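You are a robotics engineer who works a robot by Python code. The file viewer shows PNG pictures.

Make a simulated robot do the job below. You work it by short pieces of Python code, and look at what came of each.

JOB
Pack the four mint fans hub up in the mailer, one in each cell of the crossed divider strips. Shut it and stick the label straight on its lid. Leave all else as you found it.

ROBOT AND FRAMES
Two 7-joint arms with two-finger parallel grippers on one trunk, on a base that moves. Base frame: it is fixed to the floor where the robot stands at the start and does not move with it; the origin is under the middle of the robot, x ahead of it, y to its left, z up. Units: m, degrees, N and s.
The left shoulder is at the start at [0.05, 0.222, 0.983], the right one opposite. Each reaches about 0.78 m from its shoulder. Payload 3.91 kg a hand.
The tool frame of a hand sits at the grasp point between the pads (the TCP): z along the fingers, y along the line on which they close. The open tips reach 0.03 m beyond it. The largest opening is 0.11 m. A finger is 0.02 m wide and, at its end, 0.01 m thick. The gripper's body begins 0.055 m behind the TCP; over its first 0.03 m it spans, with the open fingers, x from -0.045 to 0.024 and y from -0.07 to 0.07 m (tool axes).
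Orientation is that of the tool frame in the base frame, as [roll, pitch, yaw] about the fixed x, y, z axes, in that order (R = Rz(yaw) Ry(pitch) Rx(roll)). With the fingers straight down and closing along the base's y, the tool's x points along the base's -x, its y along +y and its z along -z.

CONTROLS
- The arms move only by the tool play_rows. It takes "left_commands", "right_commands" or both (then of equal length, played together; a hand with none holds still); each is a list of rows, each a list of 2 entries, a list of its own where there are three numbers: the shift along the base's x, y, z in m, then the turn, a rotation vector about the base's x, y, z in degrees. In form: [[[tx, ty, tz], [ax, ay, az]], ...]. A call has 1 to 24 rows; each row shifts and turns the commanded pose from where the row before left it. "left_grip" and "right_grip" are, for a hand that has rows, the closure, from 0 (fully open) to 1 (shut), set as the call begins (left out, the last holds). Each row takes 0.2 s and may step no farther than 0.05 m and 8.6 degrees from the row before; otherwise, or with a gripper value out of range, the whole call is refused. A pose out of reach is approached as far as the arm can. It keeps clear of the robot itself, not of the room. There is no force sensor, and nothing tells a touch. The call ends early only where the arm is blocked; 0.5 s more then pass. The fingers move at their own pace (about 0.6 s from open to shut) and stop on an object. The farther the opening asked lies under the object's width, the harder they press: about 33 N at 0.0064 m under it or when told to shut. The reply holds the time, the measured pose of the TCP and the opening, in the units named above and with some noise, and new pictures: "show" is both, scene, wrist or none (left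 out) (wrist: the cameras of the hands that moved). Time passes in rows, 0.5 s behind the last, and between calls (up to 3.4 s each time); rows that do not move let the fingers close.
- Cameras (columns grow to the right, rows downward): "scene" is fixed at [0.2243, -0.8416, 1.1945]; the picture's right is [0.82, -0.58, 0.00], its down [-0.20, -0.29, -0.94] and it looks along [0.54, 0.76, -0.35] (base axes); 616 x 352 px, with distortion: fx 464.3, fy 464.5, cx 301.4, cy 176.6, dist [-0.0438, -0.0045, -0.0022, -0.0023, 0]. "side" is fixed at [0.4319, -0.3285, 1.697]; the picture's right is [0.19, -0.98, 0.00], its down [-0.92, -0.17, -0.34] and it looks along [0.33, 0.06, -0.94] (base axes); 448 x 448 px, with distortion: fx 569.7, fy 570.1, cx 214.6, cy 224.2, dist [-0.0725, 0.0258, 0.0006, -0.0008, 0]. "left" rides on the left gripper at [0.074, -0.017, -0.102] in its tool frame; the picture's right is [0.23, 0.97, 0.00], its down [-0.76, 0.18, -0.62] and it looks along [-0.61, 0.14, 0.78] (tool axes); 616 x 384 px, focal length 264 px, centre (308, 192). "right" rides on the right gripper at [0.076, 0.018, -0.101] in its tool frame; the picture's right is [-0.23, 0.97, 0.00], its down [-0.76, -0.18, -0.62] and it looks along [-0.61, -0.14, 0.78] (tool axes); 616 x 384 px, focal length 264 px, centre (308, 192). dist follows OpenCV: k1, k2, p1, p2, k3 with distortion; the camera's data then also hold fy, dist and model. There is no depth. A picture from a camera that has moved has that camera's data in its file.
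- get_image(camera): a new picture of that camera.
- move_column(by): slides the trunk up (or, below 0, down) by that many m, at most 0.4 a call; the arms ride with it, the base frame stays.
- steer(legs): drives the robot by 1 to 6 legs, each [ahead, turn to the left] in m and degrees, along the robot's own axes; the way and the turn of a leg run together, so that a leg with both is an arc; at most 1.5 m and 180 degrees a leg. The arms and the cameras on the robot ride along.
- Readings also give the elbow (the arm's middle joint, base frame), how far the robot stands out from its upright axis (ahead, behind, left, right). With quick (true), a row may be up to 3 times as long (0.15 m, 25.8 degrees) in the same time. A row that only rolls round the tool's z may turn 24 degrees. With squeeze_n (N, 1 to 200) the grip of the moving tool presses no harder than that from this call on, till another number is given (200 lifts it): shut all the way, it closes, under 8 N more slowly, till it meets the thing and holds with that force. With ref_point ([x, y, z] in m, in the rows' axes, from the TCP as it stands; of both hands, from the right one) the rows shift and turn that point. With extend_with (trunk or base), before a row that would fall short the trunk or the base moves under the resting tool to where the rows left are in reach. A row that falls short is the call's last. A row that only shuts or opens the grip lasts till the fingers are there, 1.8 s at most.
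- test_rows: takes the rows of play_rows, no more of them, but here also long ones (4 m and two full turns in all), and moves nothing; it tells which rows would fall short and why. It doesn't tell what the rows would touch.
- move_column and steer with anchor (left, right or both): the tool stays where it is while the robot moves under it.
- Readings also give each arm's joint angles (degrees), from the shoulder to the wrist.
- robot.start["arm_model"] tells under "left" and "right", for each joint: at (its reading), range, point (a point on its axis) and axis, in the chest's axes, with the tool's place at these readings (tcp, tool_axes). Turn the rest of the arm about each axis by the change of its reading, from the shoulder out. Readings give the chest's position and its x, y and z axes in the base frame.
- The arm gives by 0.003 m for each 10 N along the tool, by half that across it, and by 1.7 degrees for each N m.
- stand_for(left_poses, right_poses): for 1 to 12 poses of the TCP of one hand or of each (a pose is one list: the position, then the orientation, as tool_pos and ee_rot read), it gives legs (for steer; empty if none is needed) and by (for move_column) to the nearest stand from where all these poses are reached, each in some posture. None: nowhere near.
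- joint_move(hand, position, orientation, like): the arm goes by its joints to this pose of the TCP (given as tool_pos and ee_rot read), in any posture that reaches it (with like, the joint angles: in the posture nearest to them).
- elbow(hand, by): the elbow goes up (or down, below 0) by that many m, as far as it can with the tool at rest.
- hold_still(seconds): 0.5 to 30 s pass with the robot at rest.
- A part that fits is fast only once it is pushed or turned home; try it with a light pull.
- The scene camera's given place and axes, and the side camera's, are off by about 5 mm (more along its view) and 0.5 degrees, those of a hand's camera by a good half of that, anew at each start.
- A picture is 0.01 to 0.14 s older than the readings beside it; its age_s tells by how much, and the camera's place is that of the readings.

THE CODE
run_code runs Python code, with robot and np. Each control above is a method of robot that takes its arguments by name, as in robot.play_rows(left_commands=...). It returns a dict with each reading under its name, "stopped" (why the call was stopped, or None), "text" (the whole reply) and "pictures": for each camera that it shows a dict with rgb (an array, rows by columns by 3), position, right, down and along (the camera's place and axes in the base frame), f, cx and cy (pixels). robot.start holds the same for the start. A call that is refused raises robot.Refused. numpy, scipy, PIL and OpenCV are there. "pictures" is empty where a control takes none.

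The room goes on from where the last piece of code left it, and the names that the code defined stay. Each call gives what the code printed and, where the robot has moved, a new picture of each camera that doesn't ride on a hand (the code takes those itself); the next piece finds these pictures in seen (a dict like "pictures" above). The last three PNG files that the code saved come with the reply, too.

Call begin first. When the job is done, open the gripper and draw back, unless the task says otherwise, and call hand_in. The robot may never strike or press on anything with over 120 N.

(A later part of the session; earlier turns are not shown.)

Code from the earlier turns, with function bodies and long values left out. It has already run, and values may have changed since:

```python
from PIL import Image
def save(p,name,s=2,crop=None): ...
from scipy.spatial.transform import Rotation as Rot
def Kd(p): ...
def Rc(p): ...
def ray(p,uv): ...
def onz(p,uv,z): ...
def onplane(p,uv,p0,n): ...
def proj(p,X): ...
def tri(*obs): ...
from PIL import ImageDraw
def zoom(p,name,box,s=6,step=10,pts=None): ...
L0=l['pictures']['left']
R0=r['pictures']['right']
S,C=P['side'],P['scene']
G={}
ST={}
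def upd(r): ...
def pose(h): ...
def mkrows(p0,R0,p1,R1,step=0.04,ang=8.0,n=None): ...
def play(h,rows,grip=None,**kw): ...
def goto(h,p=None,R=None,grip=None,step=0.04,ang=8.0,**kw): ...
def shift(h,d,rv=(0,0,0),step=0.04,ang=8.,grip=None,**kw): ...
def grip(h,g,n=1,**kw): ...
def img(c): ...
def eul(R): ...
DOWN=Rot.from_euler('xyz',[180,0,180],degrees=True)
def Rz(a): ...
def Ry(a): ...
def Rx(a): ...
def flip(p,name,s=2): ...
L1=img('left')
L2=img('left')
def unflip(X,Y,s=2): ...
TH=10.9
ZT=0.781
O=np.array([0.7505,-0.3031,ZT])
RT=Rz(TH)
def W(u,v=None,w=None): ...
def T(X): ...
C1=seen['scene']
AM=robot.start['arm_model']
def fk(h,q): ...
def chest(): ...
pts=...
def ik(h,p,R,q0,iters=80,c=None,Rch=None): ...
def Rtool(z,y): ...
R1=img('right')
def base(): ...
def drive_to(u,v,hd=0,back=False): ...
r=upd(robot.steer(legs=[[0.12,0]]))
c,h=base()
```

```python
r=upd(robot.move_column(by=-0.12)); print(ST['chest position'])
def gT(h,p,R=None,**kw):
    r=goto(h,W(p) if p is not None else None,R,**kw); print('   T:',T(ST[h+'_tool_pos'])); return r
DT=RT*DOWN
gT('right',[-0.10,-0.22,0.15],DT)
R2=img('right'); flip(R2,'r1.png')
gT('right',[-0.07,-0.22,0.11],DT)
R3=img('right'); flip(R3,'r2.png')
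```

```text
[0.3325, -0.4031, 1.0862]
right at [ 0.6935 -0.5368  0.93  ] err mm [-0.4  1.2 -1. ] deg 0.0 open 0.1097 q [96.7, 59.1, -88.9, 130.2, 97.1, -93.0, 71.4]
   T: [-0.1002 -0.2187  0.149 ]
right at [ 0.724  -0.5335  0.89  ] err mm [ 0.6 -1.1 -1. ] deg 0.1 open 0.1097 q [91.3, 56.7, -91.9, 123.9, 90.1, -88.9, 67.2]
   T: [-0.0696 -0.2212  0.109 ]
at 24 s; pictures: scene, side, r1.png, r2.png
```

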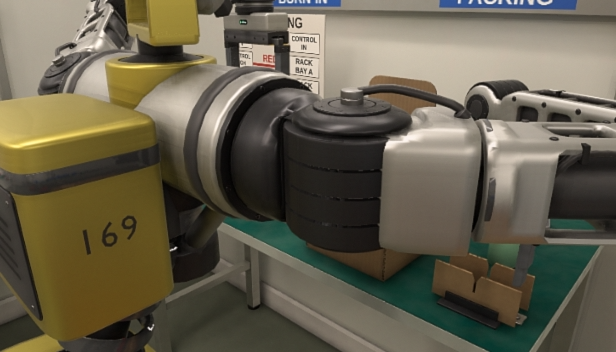

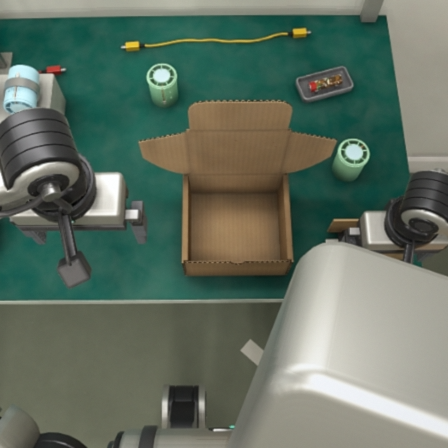

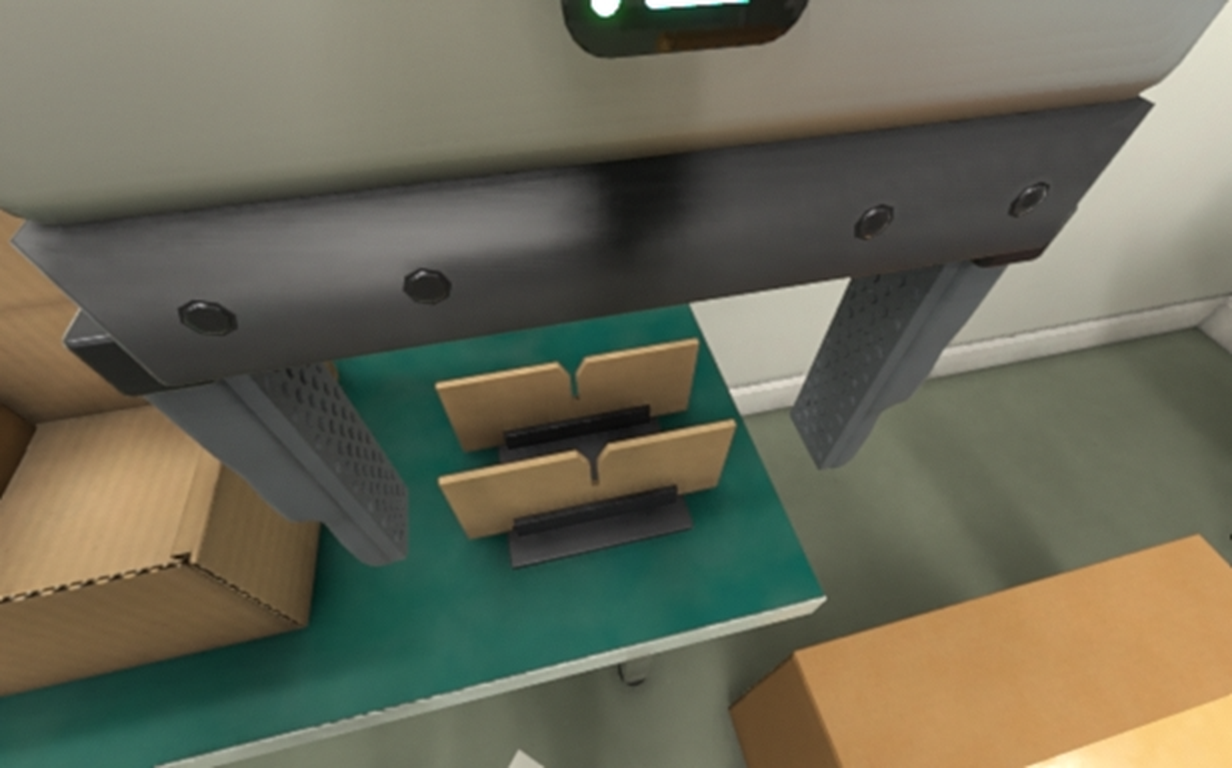

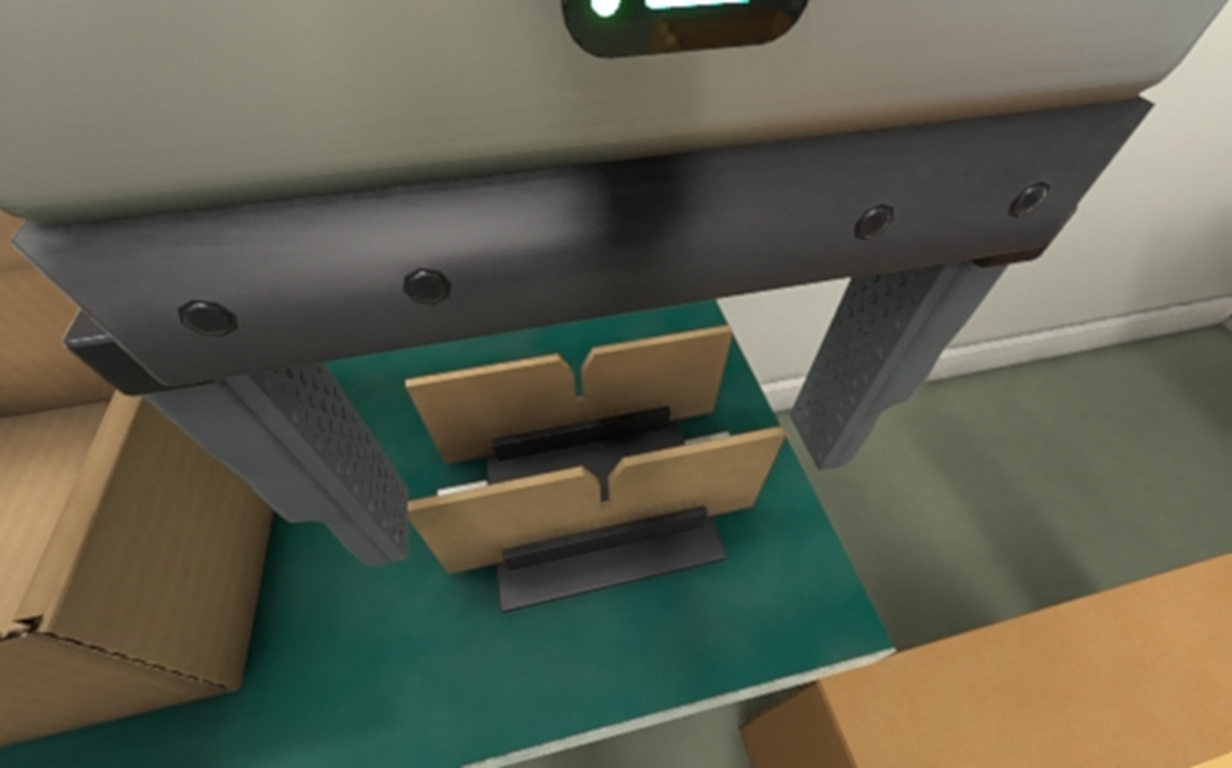

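```python
def cap(h):
    p=img(h); p['hand']=h; p['tcp'],p['Rt']=pose(h); return p
VR=[R2,R3]
gT('right',[-0.025,-0.20,0.115],Rz(-90)*DT); VR.append(img('right')); flip(VR[-1],'r1.png')
print(RT.inv().apply(pose('right')[1].apply([1,0,0])))
gT('right',[-0.025,-0.24,0.115],Rz(-45)*DT); VR.append(img('right'))
gT('right',[-0.05,-0.24,0.115],Rz(30)*DT); VR.append(img('right'))
gT('right',[-0.025,-0.25,0.115],Rz(90)*DT); VR.append(img('right')); flip(VR[-1],'r2.png')
print(RT.inv().apply(pose('right')[1].apply([1,0,0])))
```

```text
right at [ 0.7632 -0.5043  0.8971] err mm [-0.6 -0.1  1.1] deg 0.4 open 0.1097 q [92.7, 49.0, -92.2, 113.0, 91.8, -89.0, 154.2]
   T: [-0.0256 -0.2     0.1161]
[0.0035 1.     0.0052]
right at [ 0.771  -0.5441  0.8965] err mm [-0.3 -0.6  0.5] deg 0.2 open 0.1097 q [91.1, 55.5, -90.9, 113.7, 90.4, -89.8, 102.9]
   T: [-0.0254 -0.2405  0.1155]
right at [ 0.7474 -0.5474  0.8955] err mm [ 0.6  0.8 -0.5] deg 0.6 open 0.1097 q [89.6, 58.4, -90.3, 119.6, 89.4, -89.1, 31.3]
   T: [-0.0492 -0.2393  0.1145]
right at [ 0.7719 -0.5532  0.8977] err mm [-1.3  0.1  1.7] deg 0.3 open 0.1097 q [87.7, 56.9, -88.9, 113.5, 88.5, -90.0, -33.5]
   T: [-0.0263 -0.2496  0.1167]
[ 0.0017 -1.      0.0035]
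at 33 s; pictures: scene, side, r1.png, r2.png
```

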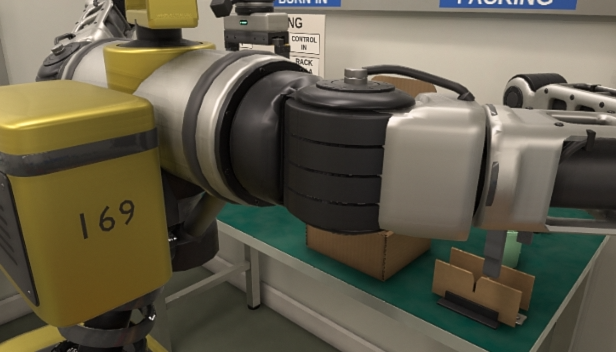

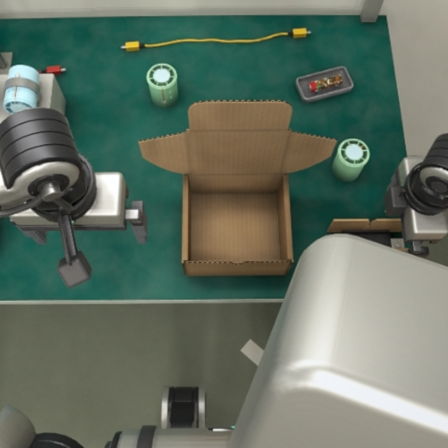

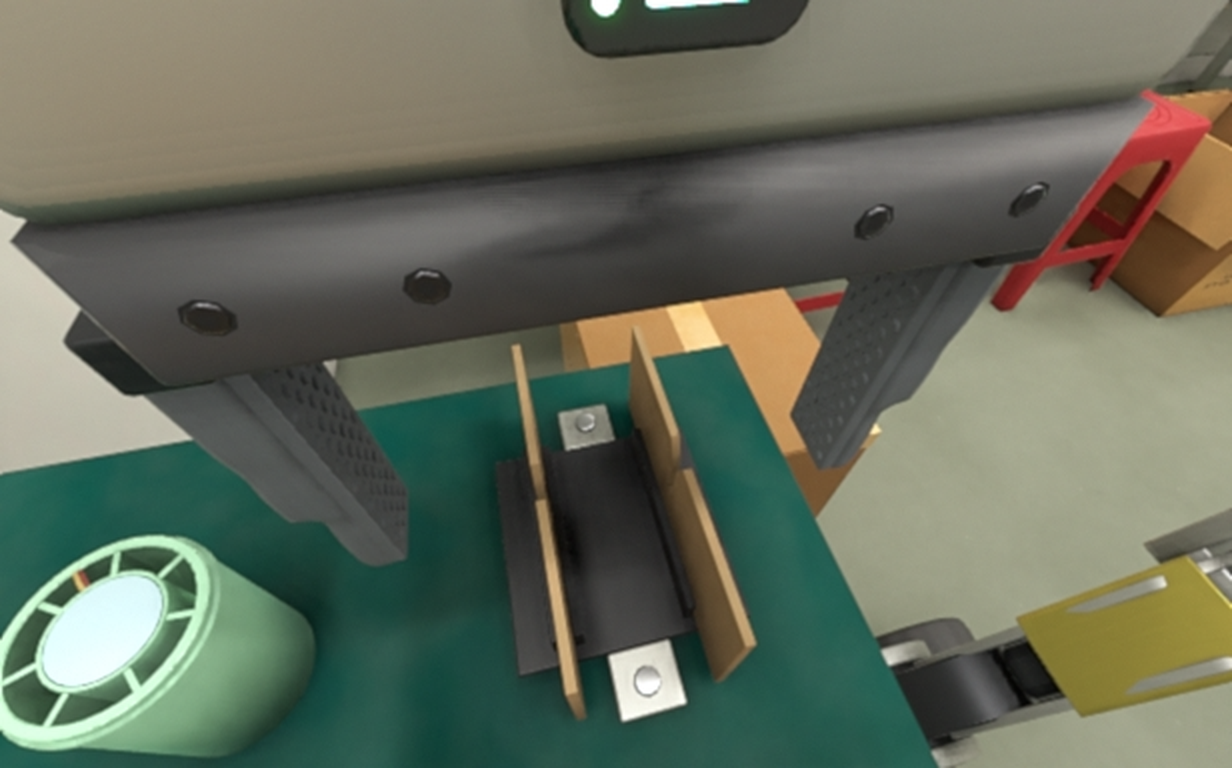

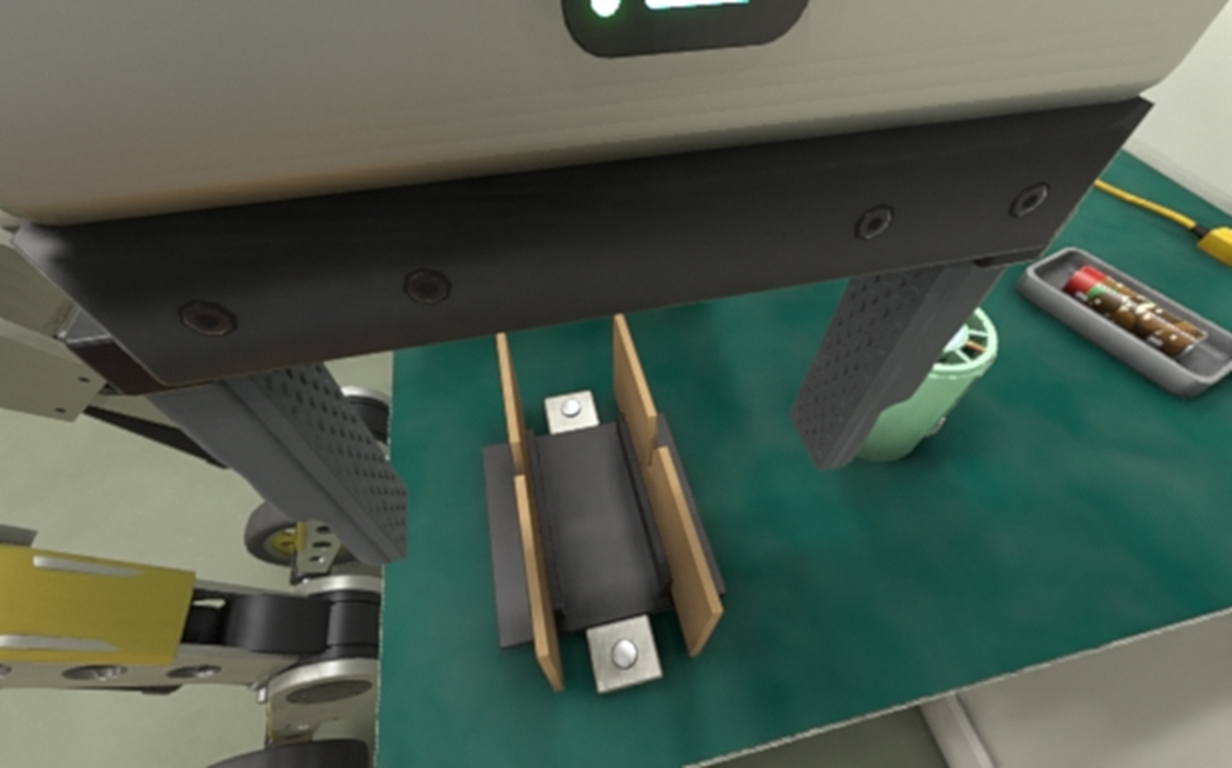

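```python
from scipy.optimize import least_squares
ann={0:{'1L':(440.5,480),'1R':(734.5,422),'2L':(437,384),'2R':(698,341),'tc':(824,598)},
1:{'1L':(408.5,505),'1R':(783,429),'2L':(405.5,382),'2R':(731,327.5),'tc':(893,651)},
2:{'1L':(751,646),'1R':(636,328),'2L':(570.5,693),'2R':(516.5,346),'tc':(728,346),'pLa':(621,721),'pLb':(686,704),'pRa':(559,413),'pRb':(605,404.5)},
5:{'1L':(501,334),'1R':(542,657),'2L':(619,315),'2R':(717,612),'pRa':(661.5,677),'pRb':(599,692),'pLa':(589.5,391),'pLb':(545,399)}}
def corr(p,x):
    q=dict(p); R=Rc(p); q['position']=np.array(p['position'])+R.T@x[:3]
    Rn=Rot.from_rotvec(x[3:6]).as_matrix()@R
    q['right'],q['down'],q['along']=Rn; return q
names=sorted({k for a in ann.values() for k in a})
X0={k:tri(*[(VR[i],unflip(*a[k])) for i,a in ann.items() if k in a]) for k in names}
for k in names: print(k,T(X0[k][0]),np.round(X0[k][1],4))
def res(x):
    r=[]
    for i,a in ann.items():
        q=corr(VR[i],x[:6])
        for k,uv in a.items():
            j=names.index(k); r+=list((proj(q,x[6+3*j:9+3*j])-np.array(unflip(*uv)))/0.7)
    return np.r_[r,x[:3]/0.003,x[3:6]/0.005]
s=least_squares(res,np.r_[np.zeros(6),np.concatenate([X0[k][0] for k in names])])
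print(s.x[:6],np.abs(s.fun).max(),s.fun.std())
for j,k in enumerate(names): print(k,T(s.x[6+3*j:9+3*j]))
CAL={'right':s.x[:6].copy(),'left':np.zeros(6)}
# finger tips in tool frame
def toolcam(p,tcp,Rt):
    q=dict(p); q['position']=Rt.inv().apply(np.array(p['position'])-tcp)
    for k in('right','down','along'): q[k]=Rt.inv().apply(p[k])
    return q
tp,tR=pose('right')
for cal in(np.zeros(6),CAL['right']):
    q=toolcam(corr(VR[5],cal),tp,tR); print(q['position'])
    for uv,y in[((403,558),0.055),((409,497),0.055),((821,469),-0.055),((791,415),-0.055)]:
        print(onplane(q,unflip(*uv),[0,y,0],[0,1,0]),onplane(q,unflip(*uv),[0,0,0.03],[0,0,1]))
zoom(VR[5],'a.png',(380,80,600,230),6,10)
```

```text
1L [-0.0533 -0.153   0.0448] [0.0013 0.0014 0.0024 0.0017]
1R [-0.054  -0.2878  0.0454] [0.0009 0.0016 0.0021 0.0016]
2L [ 0.0011 -0.1526  0.0448] [0.0013 0.0012 0.0016 0.0018]
2R [-0.0002 -0.2881  0.0454] [0.0001 0.0015 0.0012 0.0009]
pLa [-0.0145 -0.1469 -0.0185] [0.0007 0.0007]
pLb [-0.0399 -0.1466 -0.0187] [0.0005 0.0005]
pRa [-0.0151 -0.2924 -0.019 ] [0.0004 0.0004]
pRb [-0.0404 -0.292  -0.0185] [0.0002 0.0002]
tc [-0.1228 -0.3205 -0.0206] [0.001  0.0015 0.0012]
[ 0.0005  0.0077  0.0056  0.0074 -0.0019  0.0091] 2.616534928847045 0.911335853490379
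1L [-0.0516 -0.1596  0.0615]
1R [-0.0514 -0.2821  0.0631]
2L [-0.0024 -0.1589  0.0622]
2R [-0.0027 -0.2816  0.0635]
pLa [-0.0159 -0.1553  0.0083]
pLb [-0.0386 -0.1552  0.008 ]
pRa [-0.0156 -0.2852  0.0077]
pRb [-0.0382 -0.285   0.0082]
tc [-0.114  -0.3137  0.002 ]
[ 0.0759  0.0162 -0.0997]
[0.0195 0.055  0.0259] [0.0177 0.0563 0.03  ]
[0.0009 0.055  0.0301] [0.001 0.055 0.03 ]
[ 0.0195 -0.055   0.0272] [ 0.0183 -0.0566  0.03  ]
[ 0.0008 -0.055   0.0276] [-0.0006 -0.0563  0.03  ]
[ 0.0666  0.0144 -0.1001]
[0.0068 0.055  0.0318] [0.0076 0.0545 0.03  ]
[-0.0124  0.055   0.0356] [-0.0092  0.0533  0.03  ]
[ 0.0104 -0.055   0.0225] [ 0.007  -0.0592  0.03  ]
[-0.008  -0.055   0.0231] [-0.0121 -0.0589  0.03  ]
at 33 s; pictures: a.png
```

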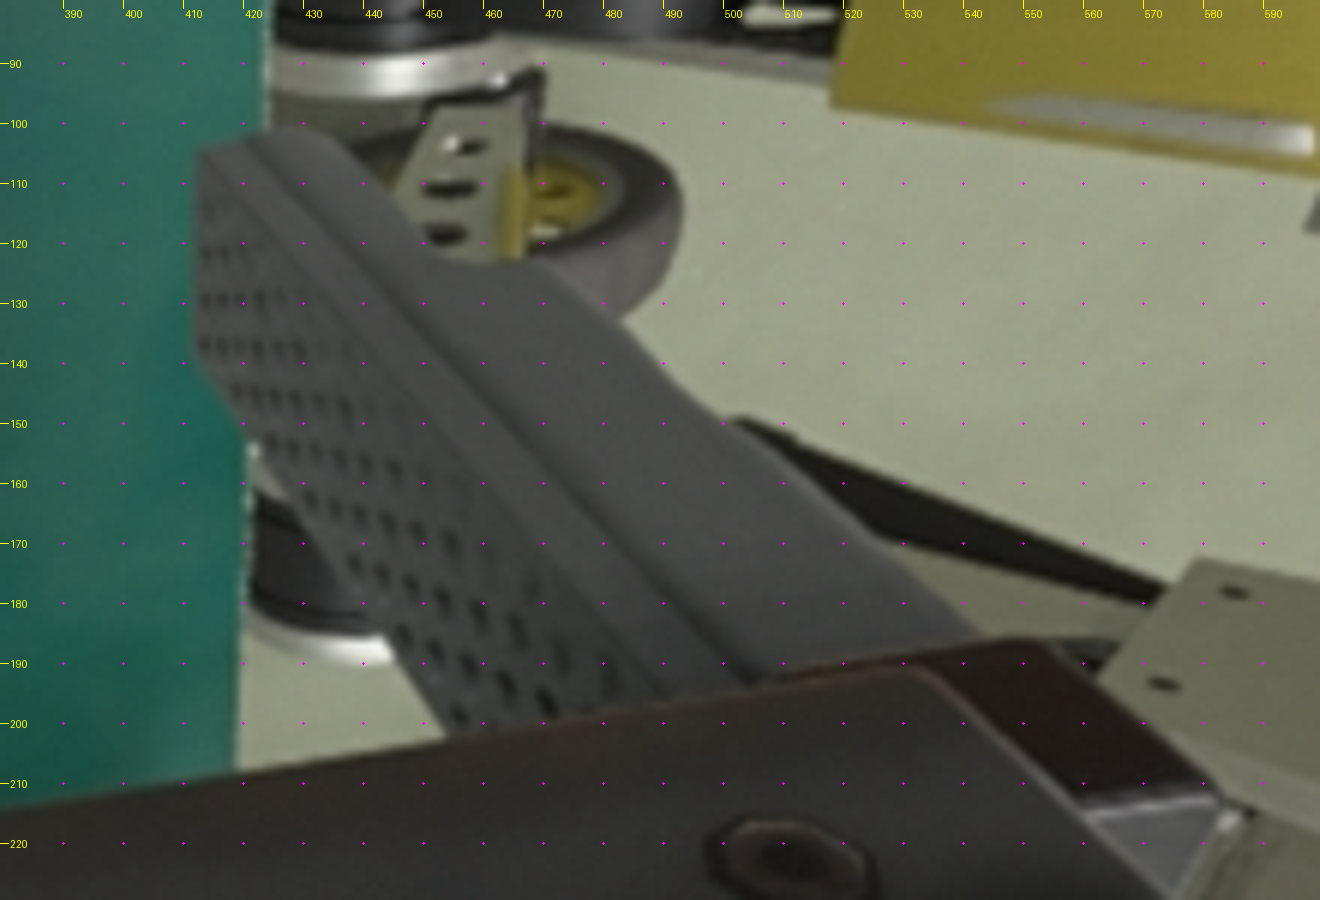

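```python
gT('right',[-0.08,-0.33,0.22],Rz(90)*DT)
VL=[]
gT('left',[-0.11,0.0,0.20],DT); VL.append(img('left')); flip(VL[-1],'l1.png')
gT('left',[-0.07,-0.10,0.15],Rz(-45)*DT); VL.append(img('left')); flip(VL[-1],'l2.png')
gT('left',[-0.06,-0.03,0.17],Rz(60)*DT); VL.append(img('left')); flip(VL[-1],'l3.png')
```

```text
right at [ 0.7358 -0.643   1.0005] err mm [ 1.5 -0.7 -0.5] deg 0.3 open 0.1097 q [99.3, 73.8, -78.9, 119.4, 102.2, -106.0, -42.5]
   T: [-0.0787 -0.331   0.2195]
left at [ 0.6417 -0.3245  0.9804] err mm [-0.8 -0.6 -0.6] deg 0.1 open 0.1097 q [110.2, 20.0, -93.1, 115.0, -71.2, 85.7, -86.2]
   T: [-0.1109 -0.0004  0.1994]
left at [ 0.7013 -0.4146  0.9328] err mm [ 0.6 -0.1  1.8] deg 0.4 open 0.1097 q [100.1, 0.7, -94.0, 91.8, -79.8, 85.9, -135.0]
   T: [-0.0694 -0.1002  0.1518]
left at [ 0.6978 -0.3441  0.9509] err mm [ 0.5 -0.2 -0.1] deg 0.4 open 0.1097 q [109.4, 13.1, -100.4, 102.0, -72.5, 80.9, -34.1]
   T: [-0.0595 -0.0303  0.1699]
at 41 s; pictures: scene, side, l1.png, l2.png, l3.png
```

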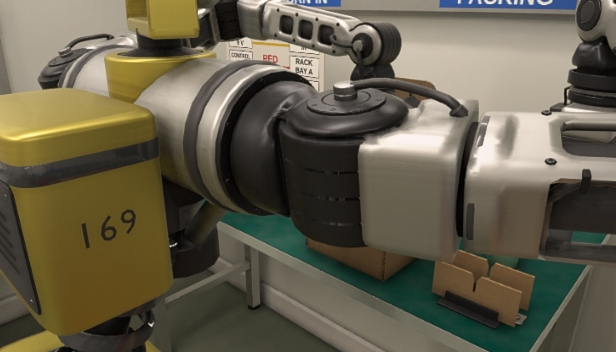

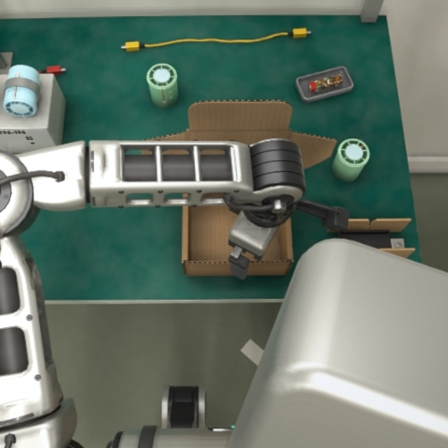

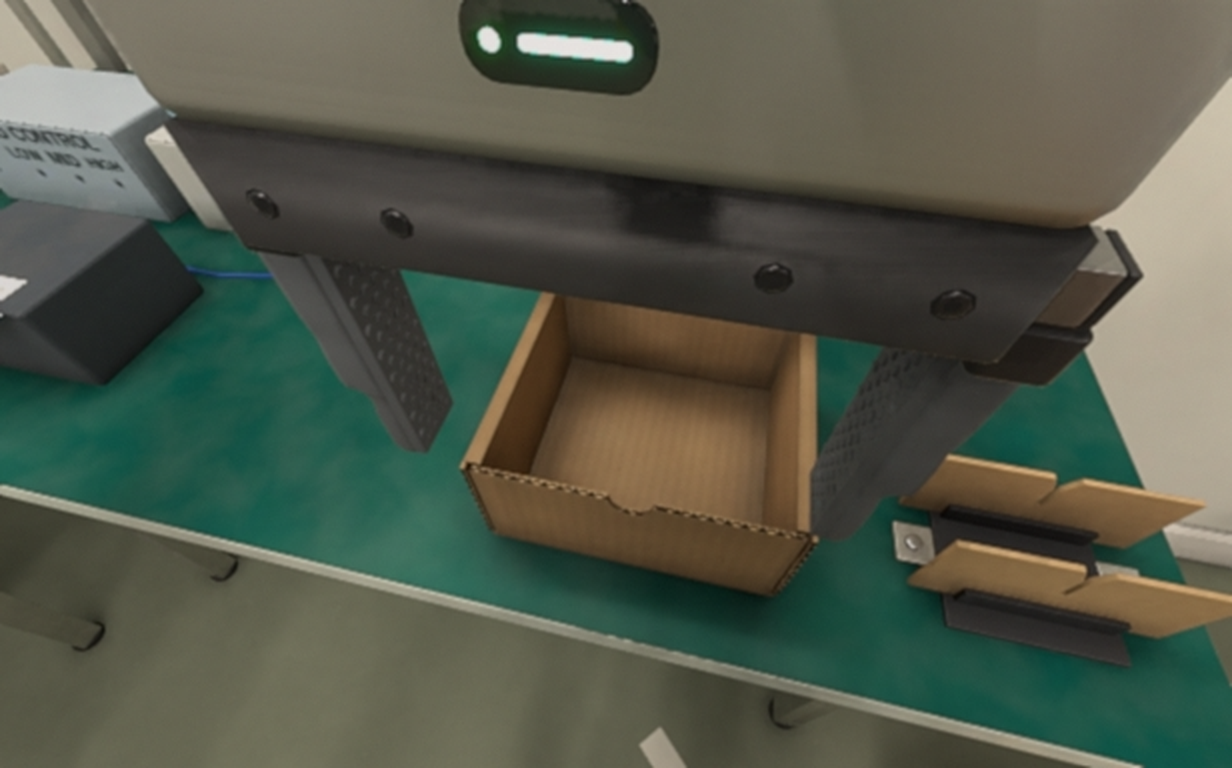

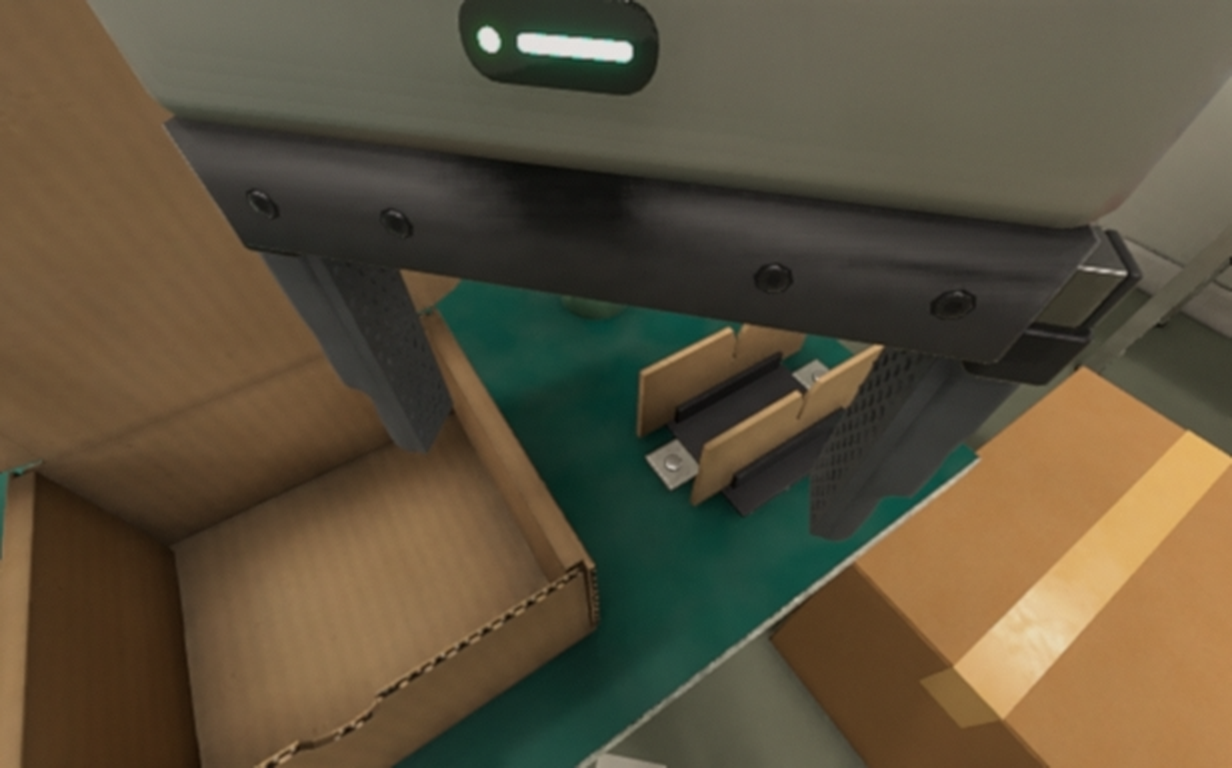

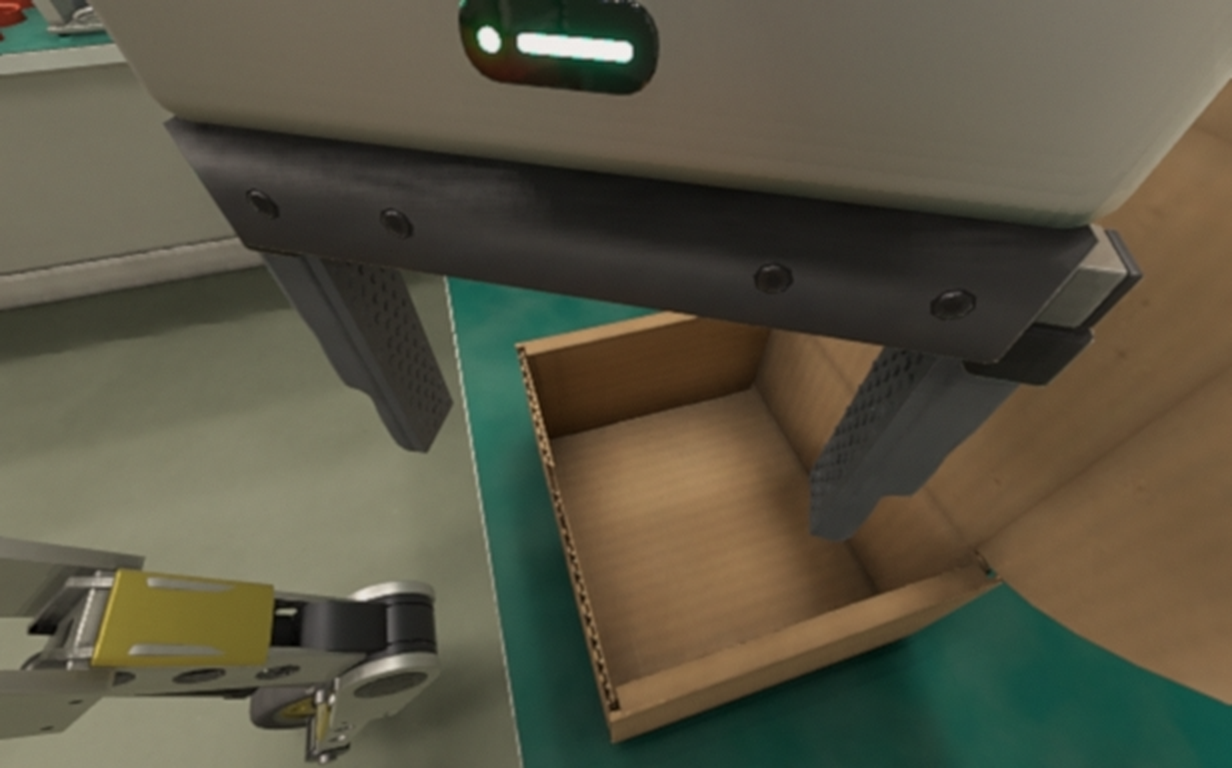

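```python
views=[]
for i,a in ann.items(): views.append(['right',VR[i],{k:unflip(*uv) for k,uv in a.items()}])
views[0][2].update({'FRb':unflip(307,627),'iBL':unflip(37,422)})
views[1][2].update({'FRb':unflip(241,690)})
views[2][2].update({'sL':unflip(647,681),'sR':unflip(586,422)})
views[3][2].update({'sL':unflip(571,407),'sR':unflip(625,654)})
for p,a in [(VL[0],{'FLt':(461,467),'FRt':(819,540),'FLb':(494,532),'FRb':(771,595),'iBL':(572,357),'iBR':(770,390),'1L':(956,542),'2R':(1203,504),'sL':(913,542),'pLa':(893,521),'pLb':(897,559)}),
 (VL[1],{'FRt':(596,565),'FRb':(597,628),'iBL':(174,545),'1L':(707,446),'2L':(642,373),'pLa':(645,456),'pLb':(670,490),'tc':(978,460),'sL':(673,463)}),
 (VL[2],{'FLt':(515,345),'FRt':(616,742),'iBL':(755,387),'BRt':(1003,582)})]:
    views.append(['left',p,{k:unflip(*uv) for k,uv in a.items()}])
mp={'box FL top':'FLt','box FR top':'FRt','box BR top':'BRt','box FR bot':'FRb','box FL bot':'FLb','strip1 TL':'1L','strip1 TR':'1R','strip2 TL':'2L','strip2 TR':'2R'}
views.append(['side',S,{mp.get(k,k):v[0] for k,v in pts.items()} if isinstance(pts,dict) else None])
pts0={'box FL top':((181.5,262),(306,205.5)),'box FR top':((292.5,261.5),(386,236)),'box BR top':((287,173),(434,207)),
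'box FR bot':((287,274),(383,280.5)),'box FL bot':((185,275),(306,244)),
'lid TL':((186,128.5),(364.5,113)),'lid TR':((290.5,128.5),(436,126)),
'earL tip':((138,141),(335.5,123.5)),'earR tip':((336.5,140),(473.5,153)),
'earL tip2':((142,156),(335,146)),'earR tip2':((330.5,156),(470.5,180)),
'strip1 TL':((335.5,248.5),(435.5,258.5)),'strip1 TR':((414.5,248),(521,291.5)),
'strip2 TL':((333.5,218.7),(451.5,246.5)),'strip2 TR':((410.5,218.3),(534.5,276)),
'flap top':((240,100.3),(400,78)),
'fan1 top':((353.3,151.5),(507.3,226)),'yellow':((310,32.5),(533,201)),'blue':((79,175),(300,189))}
views[-1]=['side',S,{mp.get(k,k):v[0] for k,v in pts0.items()}]
views[-1][2].update({'sL':(331.3,245.2),'sR':(397.8,244.3),'pLa':(325,238.5),'pLb':(326.2,252.3),'pRa':(403,238),'tc':(425.5,296)})
views.append(['scene',C,{mp.get(k,k):v[1] for k,v in pts0.items()}])
cams=['right','left','side','scene']
tips={'right':(toolcam(VR[5],tp,tR),[((403,558),(0.009,0.055,0.03)),((409,497),(-0.009,0.055,0.03)),((821,469),(0.009,-0.055,0.03)),((791,415),(-0.009,-0.055,0.03))]),
'left':(toolcam(VL[2],*pose('left')),[((426,452),(0.009,0.055,0.03)),((453,403),(-0.009,0.055,0.03)),((812,532),(0.009,-0.055,0.03)),((811,474),(-0.009,-0.055,0.03))])}
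def BA():
    global CAL,PT
    names=sorted({k for v in views for k in v[2]})
    X0=[tri(*[(v[1],v[2][k]) for v in views if k in v[2]])[0] for k in names]
    nv=len(views)
    def res(x):
        r=[];cal=x[:24].reshape(4,6);vn=x[24:24+6*nv].reshape(nv,6);X=x[24+6*nv:].reshape(-1,3)
        for i,(c,p,a) in enumerate(views):
            q=corr(p,cal[cams.index(c)]+vn[i])
            idx=[names.index(k) for k in a]
            r+=list(((proj(q,X[idx])-np.array(list(a.values())))/0.7).ravel())
        for h,(q,l) in tips.items():
            q=corr(q,cal[cams.index(h)])
            r+=list(((proj(q,[b for a,b in l])-np.array([unflip(*a) for a,b in l]))/1.2).ravel())
        return np.r_[r,(cal[:,:3]/0.005).ravel(),(cal[:,3:]/0.008).ravel(),(vn[:,:3]/0.0004).ravel(),(vn[:,3:]/0.0015).ravel()]
    s=least_squares(res,np.r_[np.zeros(24+6*nv),np.concatenate(X0)])
    CAL={c:s.x[6*i:6*i+6] for i,c in enumerate(cams)}
    PT={k:T(s.x[24+6*nv+3*j:27+6*nv+3*j]) for j,k in enumerate(names)}
    print(CAL,np.abs(s.fun).max(),s.fun.std())
    for k in PT: print(k,PT[k])
BA()
```

```text
{'right': array([ 0.0019,  0.0067,  0.0073, -0.0049,  0.0019,  0.0039]), 'left': array([-0.0004, -0.002 , -0.0021,  0.0052,  0.0019, -0.0045]), 'side': array([ 0.0018,  0.0014,  0.0045,  0.002 ,  0.001 , -0.0026]), 'scene': array([-0.0017,  0.0041,  0.0022, -0.0014,  0.0003, -0.0039])} 3.1587682564532673 0.7190853390796291
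1L [-0.0518 -0.1579  0.0555]
1R [-0.0522 -0.2826  0.0564]
2L [-0.0016 -0.1577  0.0557]
2R [-0.0023 -0.2825  0.0563]
BRt [ 0.0713 -0.0832  0.0767]
FLb [-0.0778  0.0815  0.0006]
FLt [-0.0778  0.0836  0.078 ]
FRb [-0.0768 -0.0843 -0.0034]
FRt [-0.0773 -0.0867  0.0762]
blue [0.103  0.2712 0.0029]
earL tip [0.0707 0.1421 0.1869]
earL tip2 [0.0699 0.1418 0.141 ]
earR tip [ 0.0704 -0.1423  0.1877]
earR tip2 [ 0.0683 -0.1429  0.1423]
fan1 top [ 0.1157 -0.1988  0.0621]
flap top [0.0714 0.0009 0.2905]
iBL [0.0671 0.073  0.0021]
iBR [-54.8002  12.1629  64.8348]
lid TL [0.0718 0.0724 0.2188]
lid TR [ 0.0716 -0.0724  0.219 ]
pLa [-0.0153 -0.1536 -0.0011]
pLb [-0.039  -0.1535 -0.0018]
pRa [-0.0157 -0.2867 -0.0012]
pRb [-0.0389 -0.2863 -0.0007]
sL [-0.0272 -0.1631  0.0006]
sR [-0.0272 -0.2768  0.001 ]
tc [-0.1165 -0.3144 -0.0065]
yellow [ 0.4056 -0.1545  0.0024]
at 41 s; pictures: none, as the robot has not moved
```

```python
O=W(-0.003,-0.001,-0.003); print(O)
def cimg(c): 
    return corr(img(c),CAL[c])
def cs(c): return corr(seen[c],CAL[c])
def show(p,name,s=2):
    flip(p,name,s)
gT('left',[-0.10,0.15,0.22],DT)
def track(h,wps,q=None,n=6):
    q=np.array(ST[h+'_joint angles']) if q is None else q
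    p0,R0=pose(h)
    for p,R in wps:
        p=W(p); rv=(R*R0.inv()).as_rotvec(); worst=0
        for t in np.linspace(0,1,n+1)[1:]:
            q,e=ik(h,p0+(p-p0)*t,Rot.from_rotvec(rv*t)*R0,q); worst=max(worst,e)
        c,Rch=chest(); el=T(c+Rch@fk(h,q)[2][3])
        print(h,T(p),np.round(q),'err',round(worst,4),'elbow',np.round(el,2)); p0,R0=p,R
def test(h,wps):
    p0,R0=pose(h); rows=[]
    for p,R in wps:
        rows+=mkrows(p0,R0,W(p),R,n=1); p0,R0=W(p),R
    r=robot.test_rows(**{h+'_commands':rows}); print(r['text'])
RG=Rtool([0,0,-1],[1,0,0]); print(RT.inv().apply(RG.apply([1,0,0])))
RG=Rz(90)*DT
def Ru(a): return Rot.from_rotvec(RT.apply([1,0,0])*a,degrees=True)
def Rv(a): return Rot.from_rotvec(RT.apply([0,1,0])*a,degrees=True)
RH=Ru(90)*RG
LH=Ru(-90)*Rz(90)*DT
print('RH axes',RT.inv().apply(RH.as_matrix().T),'LH',RT.inv().apply(LH.as_matrix().T))
wr=[([0,-0.25,0.06],RG),([-0.05,-0.25,0.2],RG),([-0.08,-0.08,0.24],RH)]
wl=[([-0.08,0.1,0.30],LH),([-0.08,0.0,0.30],LH),([-0.08,0.0,0.26],Rz(90)*DT),([-0.08,-0.1,0.22],DT),([-0.075,-0.219,0.08],DT)]
track('right',wr); track('left',wl); test('right',wr); test('left',wl)
```

```text
[ 0.7477 -0.3046  0.778 ]
left at [ 0.6201 -0.1772  0.9986] err mm [-1.1 -0.9  0.6] deg 0.4 open 0.1097 q [113.0, 51.5, -93.1, 127.1, -69.6, 92.9, -104.2]
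   T: [-0.1012  0.1493  0.2206]
[0. 1. 0.]
RH axes [[-0. -0. -1.]
 [-1. -0.  0.]
 [-0.  1. -0.]] LH [[-0. -0.  1.]
 [-1.  0. -0.]
 [-0. -1. -0.]]
right [ 0.   -0.25  0.06] [ 82.  54. -91. 107.  83. -84. -37.] err 0.0 elbow [-0.19 -0.47  0.28]
right [-0.05 -0.25  0.2 ] [  97.   59.  -81.  118.  100. -101.  -30.] err 0.0 elbow [-0.21 -0.48  0.33]
right [-0.08 -0.08  0.24] [ 52.  64. -62. 125. 158. -34. -83.] err 0.0002 elbow [-0.25 -0.5   0.23]
left [-0.08  0.1   0.3 ] [ 86.  77. -88. 124.  -1.  42. -91.] err 0.0001 elbow [-0.29  0.49  0.3 ]
left [-0.08 -0.    0.3 ] [ 87.  59. -89. 127.  -2.  22. -90.] err 0.0 elbow [-0.21  0.45  0.3 ]
left [-0.08 -0.    0.26] [ 153.    5. -131.  105.  -27.   62.  -33.] err 0.0001 elbow [-0.23  0.22  0.57]
left [-0.08 -0.1   0.22] [ 130.   -4. -112.   92.  -48.   70. -101.] err 0.0 elbow [-0.15  0.17  0.49]
left [-0.075 -0.219  0.08 ] [ 87. -22. -95.  65. -91.  85. -92.] err 0.0135 elbow [-0.11  0.08  0.29]
every row is in reach
every row is in reach
at 43 s; pictures: scene, side
```

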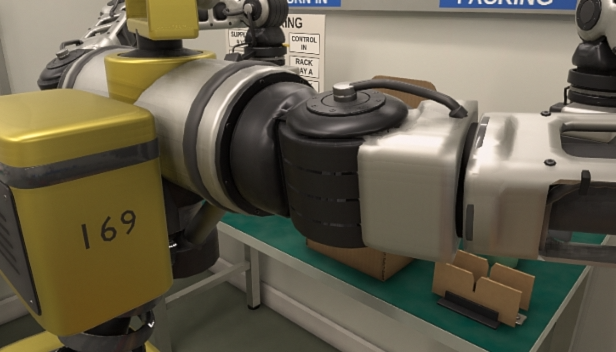

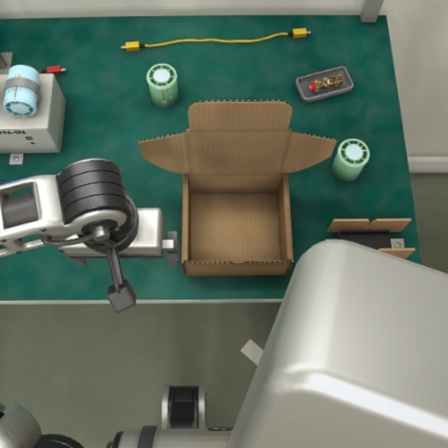

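```python
def fine(h,p,R,tol=0.0008,**kw):
    gT(h,p,R,**kw)
    e=np.linalg.norm(W(p)-pose(h)[0]); a=np.degrees((pose(h)[1]*R.inv()).magnitude())
    if e>tol or a>0.3: gT(h,p,R)
gT('right',[-0.049,-0.254,0.13],RG,grip=0.72)
fine('right',[-0.049,-0.254,0.095],RG)
p=cimg('right')
def overlay(p,name,polys,s=2,fl=True,box=None):
    im=Image.fromarray(p['rgb']); w,h=im.size
    im=im.resize((int(w*s),int(h*s)),Image.LANCZOS); d=ImageDraw.Draw(im)
    for P_ in polys:
        uv=np.atleast_2d(proj(p,[W(x) for x in P_])); xy=[((u+.5)*s,(v+.5)*s) for u,v in uv]
        if len(xy)>1: d.line(xy,fill=(255,0,0),width=1)
        else: d.ellipse([xy[0][0]-3,xy[0][1]-3,xy[0][0]+3,xy[0][1]+3],outline=(255,0,0))
    if fl: im=im.rotate(180)
    if box: im=im.crop([int(b*s) for b in box])
    im.save(name)
def strip(u): return [(u,-0.1565,0.004),(u,-0.1565,0.059),(u,-0.282,0.059),(u,-0.282,0.004)]
overlay(p,'r1.png',[strip(-0.049),strip(0.001)])
```

```text
right at [ 0.7464 -0.5646  0.9081] err mm [-1.3 -1.3  0.1] deg 0.4 open 0.0309 q [89.0, 61.0, -86.9, 119.9, 91.0, -92.4, -31.0]
   T: [-0.0505 -0.255   0.1301]
right at [ 0.7477 -0.5627  0.8721] err mm [ 0.   0.6 -0.9] deg 0.3 open 0.0309 q [84.6, 61.0, -89.0, 120.0, 85.6, -87.9, -30.9]
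   T: [-0.0488 -0.2534  0.0941]
right at [ 0.7481 -0.5627  0.8745] err mm [0.4 0.6 1.5] deg 0.4 open 0.0309 q [84.9, 60.7, -89.0, 119.7, 85.9, -88.6, -30.9]
   T: [-0.0484 -0.2535  0.0965]
at 45 s; pictures: scene, side, r1.png
```

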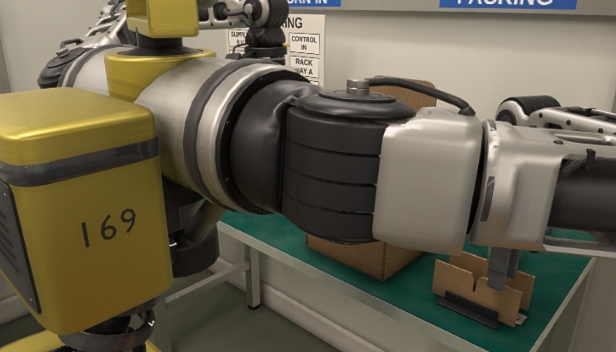

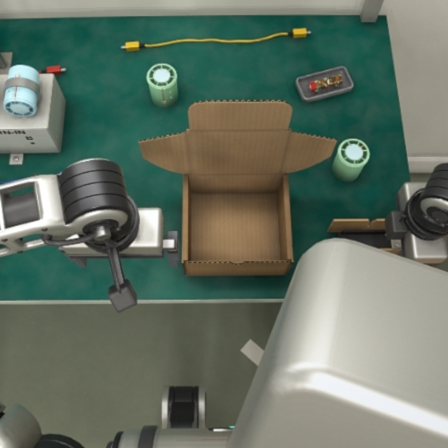

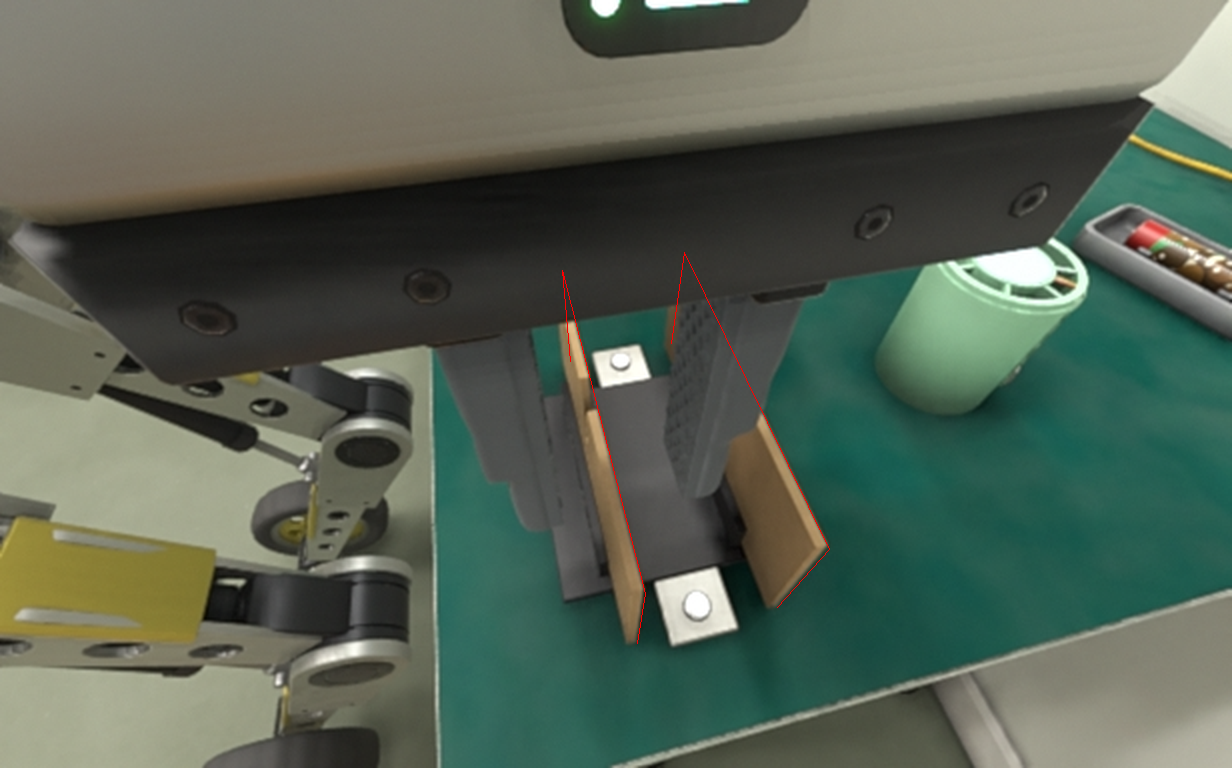

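```python
gT('right',[-0.0497,-0.254,0.064],RG,step=0.015)
grip('right',1.0,3)
gp1=pose('right'); print(T(gp1[0]))
p=cimg('right'); overlay(p,'r1.png',[strip(-0.049),strip(0.001)])
shift('right',[0,0,0.04],step=0.01)
gT('right',[-0.05,-0.25,0.17],RG)
p=cimg('right'); flip(p,'r2.png')
```

```text
right at [ 0.7468 -0.564   0.8402] err mm [-0.2 -0.5 -1.8] deg 0.4 open 0.0309 q [80.6, 60.9, -90.7, 119.0, 81.8, -84.1, -31.4]
   T: [-0.05   -0.2545  0.0622]
right open 0.0024 [0.7467, -0.5638, 0.8403]
[-0.05   -0.2543  0.0623]
right at [0.7465, -0.5629, 0.882] [180.0, 0.4, -79.1] open 0.0024
right at [ 0.7466 -0.5609  0.9464] err mm [ 0.7 -1.3 -1.6] deg 0.5 open 0.0024 q [94.2, 60.0, -84.4, 118.9, 96.6, -97.1, -30.5]
   T: [-0.0496 -0.2514  0.1684]
at 49 s; pictures: scene, side, r1.png, r2.png
```

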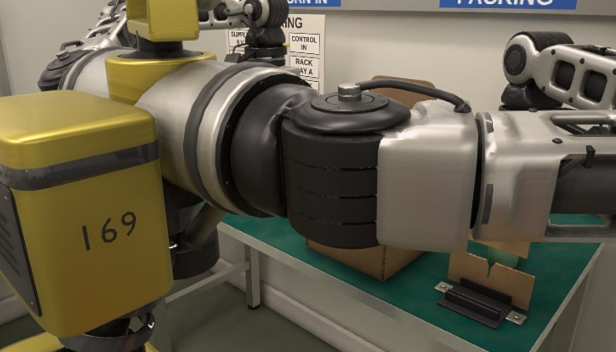

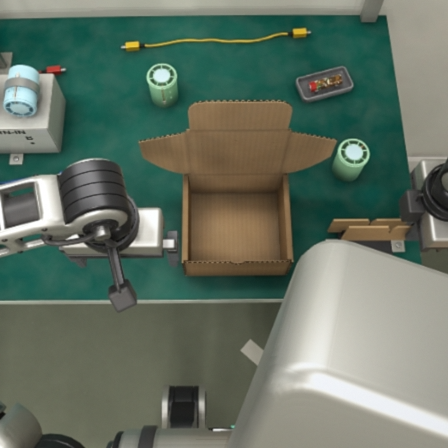

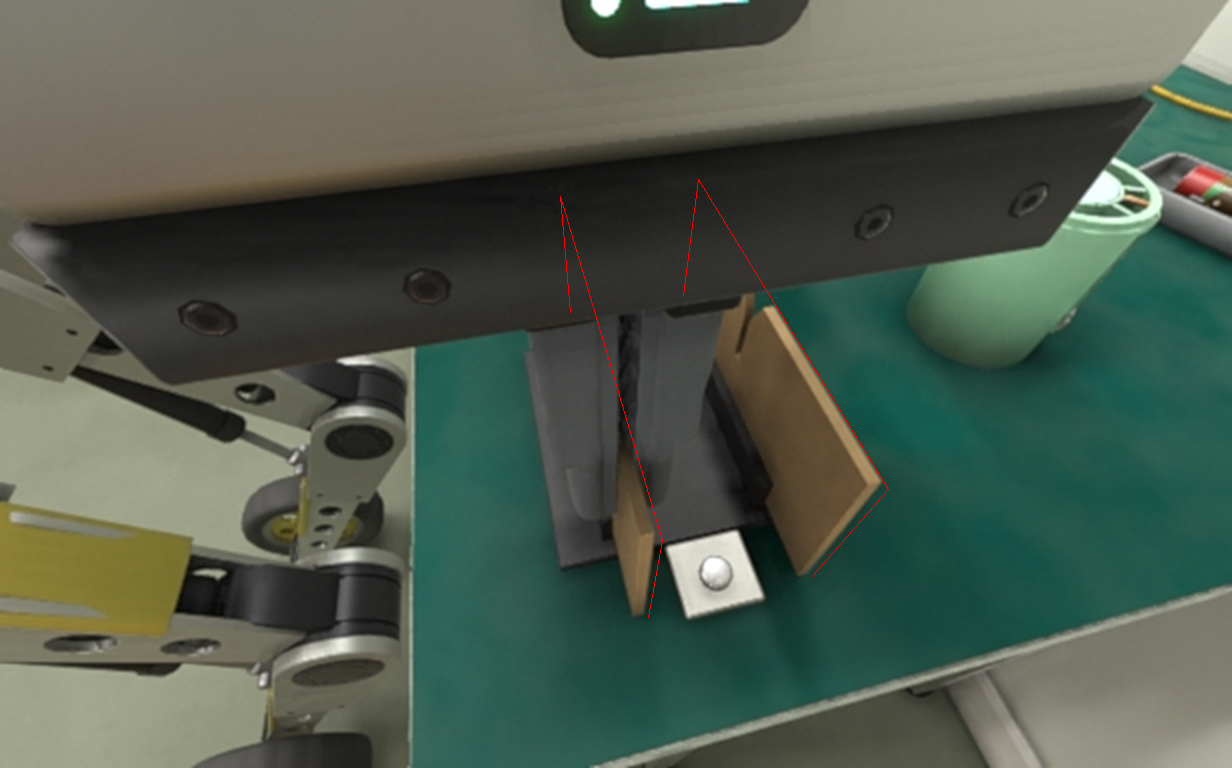

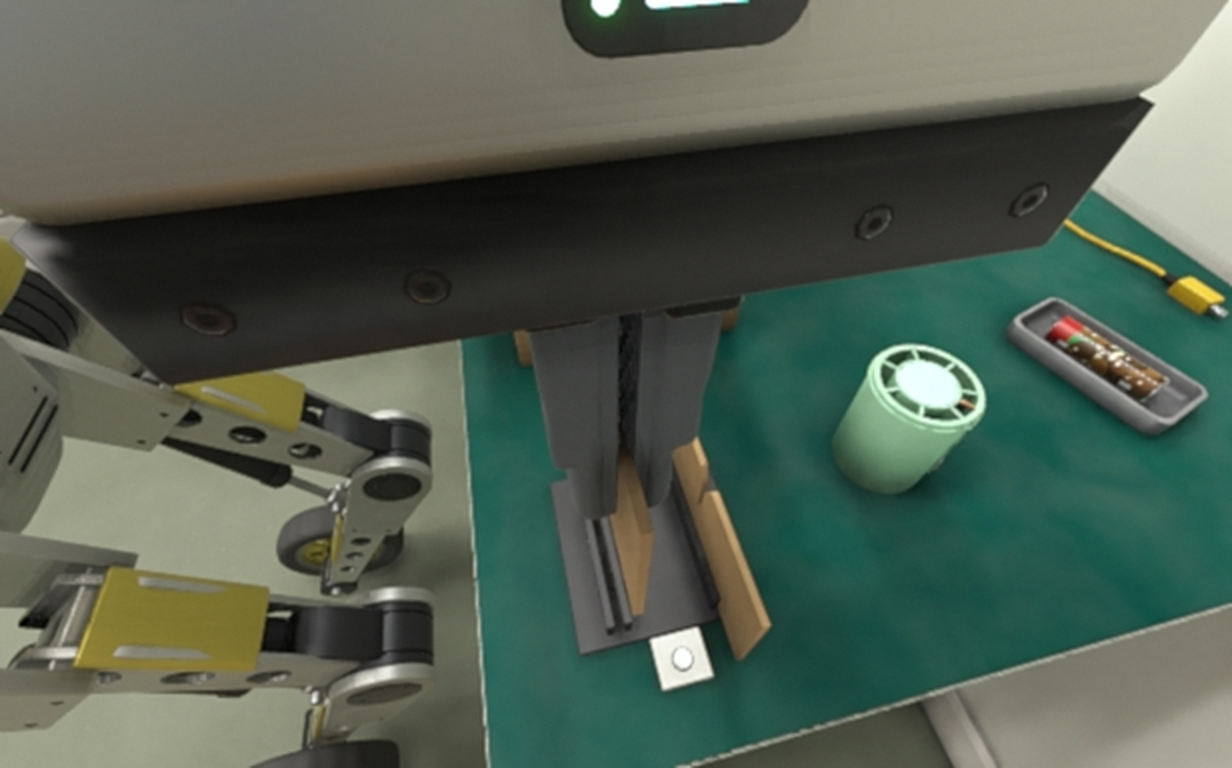

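```python
gT('left',[-0.08,0.17,0.20],Rz(45)*DT)
gT('left',[-0.05,0.13,0.18],LH,grip=0.7)
gT('right',[-0.05,-0.055,0.211],RG)
gT('left',[-0.05,0.10,0.18],LH)
print(T(ST['left_elbow']))
def offs(h,g):  # point in tool frame
    p,R=g; return lambda X: R.inv().apply(W(X)-p)
f=offs('right',gp1)
SB=np.array([f(x) for x in strip(-0.050)])
def held(h,Pt):
    p,R=pose(h); return np.array([T(p+R.apply(x)) for x in Pt])
print(held('right',SB))
p=cimg('left'); overlay(p,'l1.png',[held('right',SB)],fl=False)
```

```text
left at [ 0.6379 -0.1523  0.9769] err mm [ 0.9  0.5 -1.1] deg 0.3 open 0.1097 q [112.1, 54.2, -98.3, 124.5, -73.9, 90.6, -65.5]
   T: [-0.0791  0.1704  0.1989]
left at [ 0.6741 -0.1866  0.9598] err mm [ 0.  -0.2  1.8] deg 0.6 open 0.0327 q [70.8, 72.1, -92.2, 110.0, 0.2, 52.2, -111.6]
   T: [-0.05    0.1298  0.1818]
right at [ 0.7083 -0.3687  0.9882] err mm [-0.7 -0.6 -0.8] deg 0.4 open 0.0024 q [99.5, 22.7, -83.2, 105.7, 101.2, -97.8, -5.6]
   T: [-0.0508 -0.0554  0.2102]
left at [ 0.6788 -0.2144  0.9571] err mm [-0.9  1.5 -0.9] deg 0.3 open 0.0327 q [69.2, 68.3, -91.4, 111.6, 0.8, 47.0, -112.8]
   T: [-0.0506  0.1017  0.1791]
[-0.2549  0.4753  0.2611]
[[-0.0509  0.0419  0.1507]
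 [-0.0511  0.0425  0.2057]
 [-0.0511 -0.083   0.207 ]
 [-0.0509 -0.0836  0.152 ]]
at 57 s; pictures: scene, side, l1.png
```

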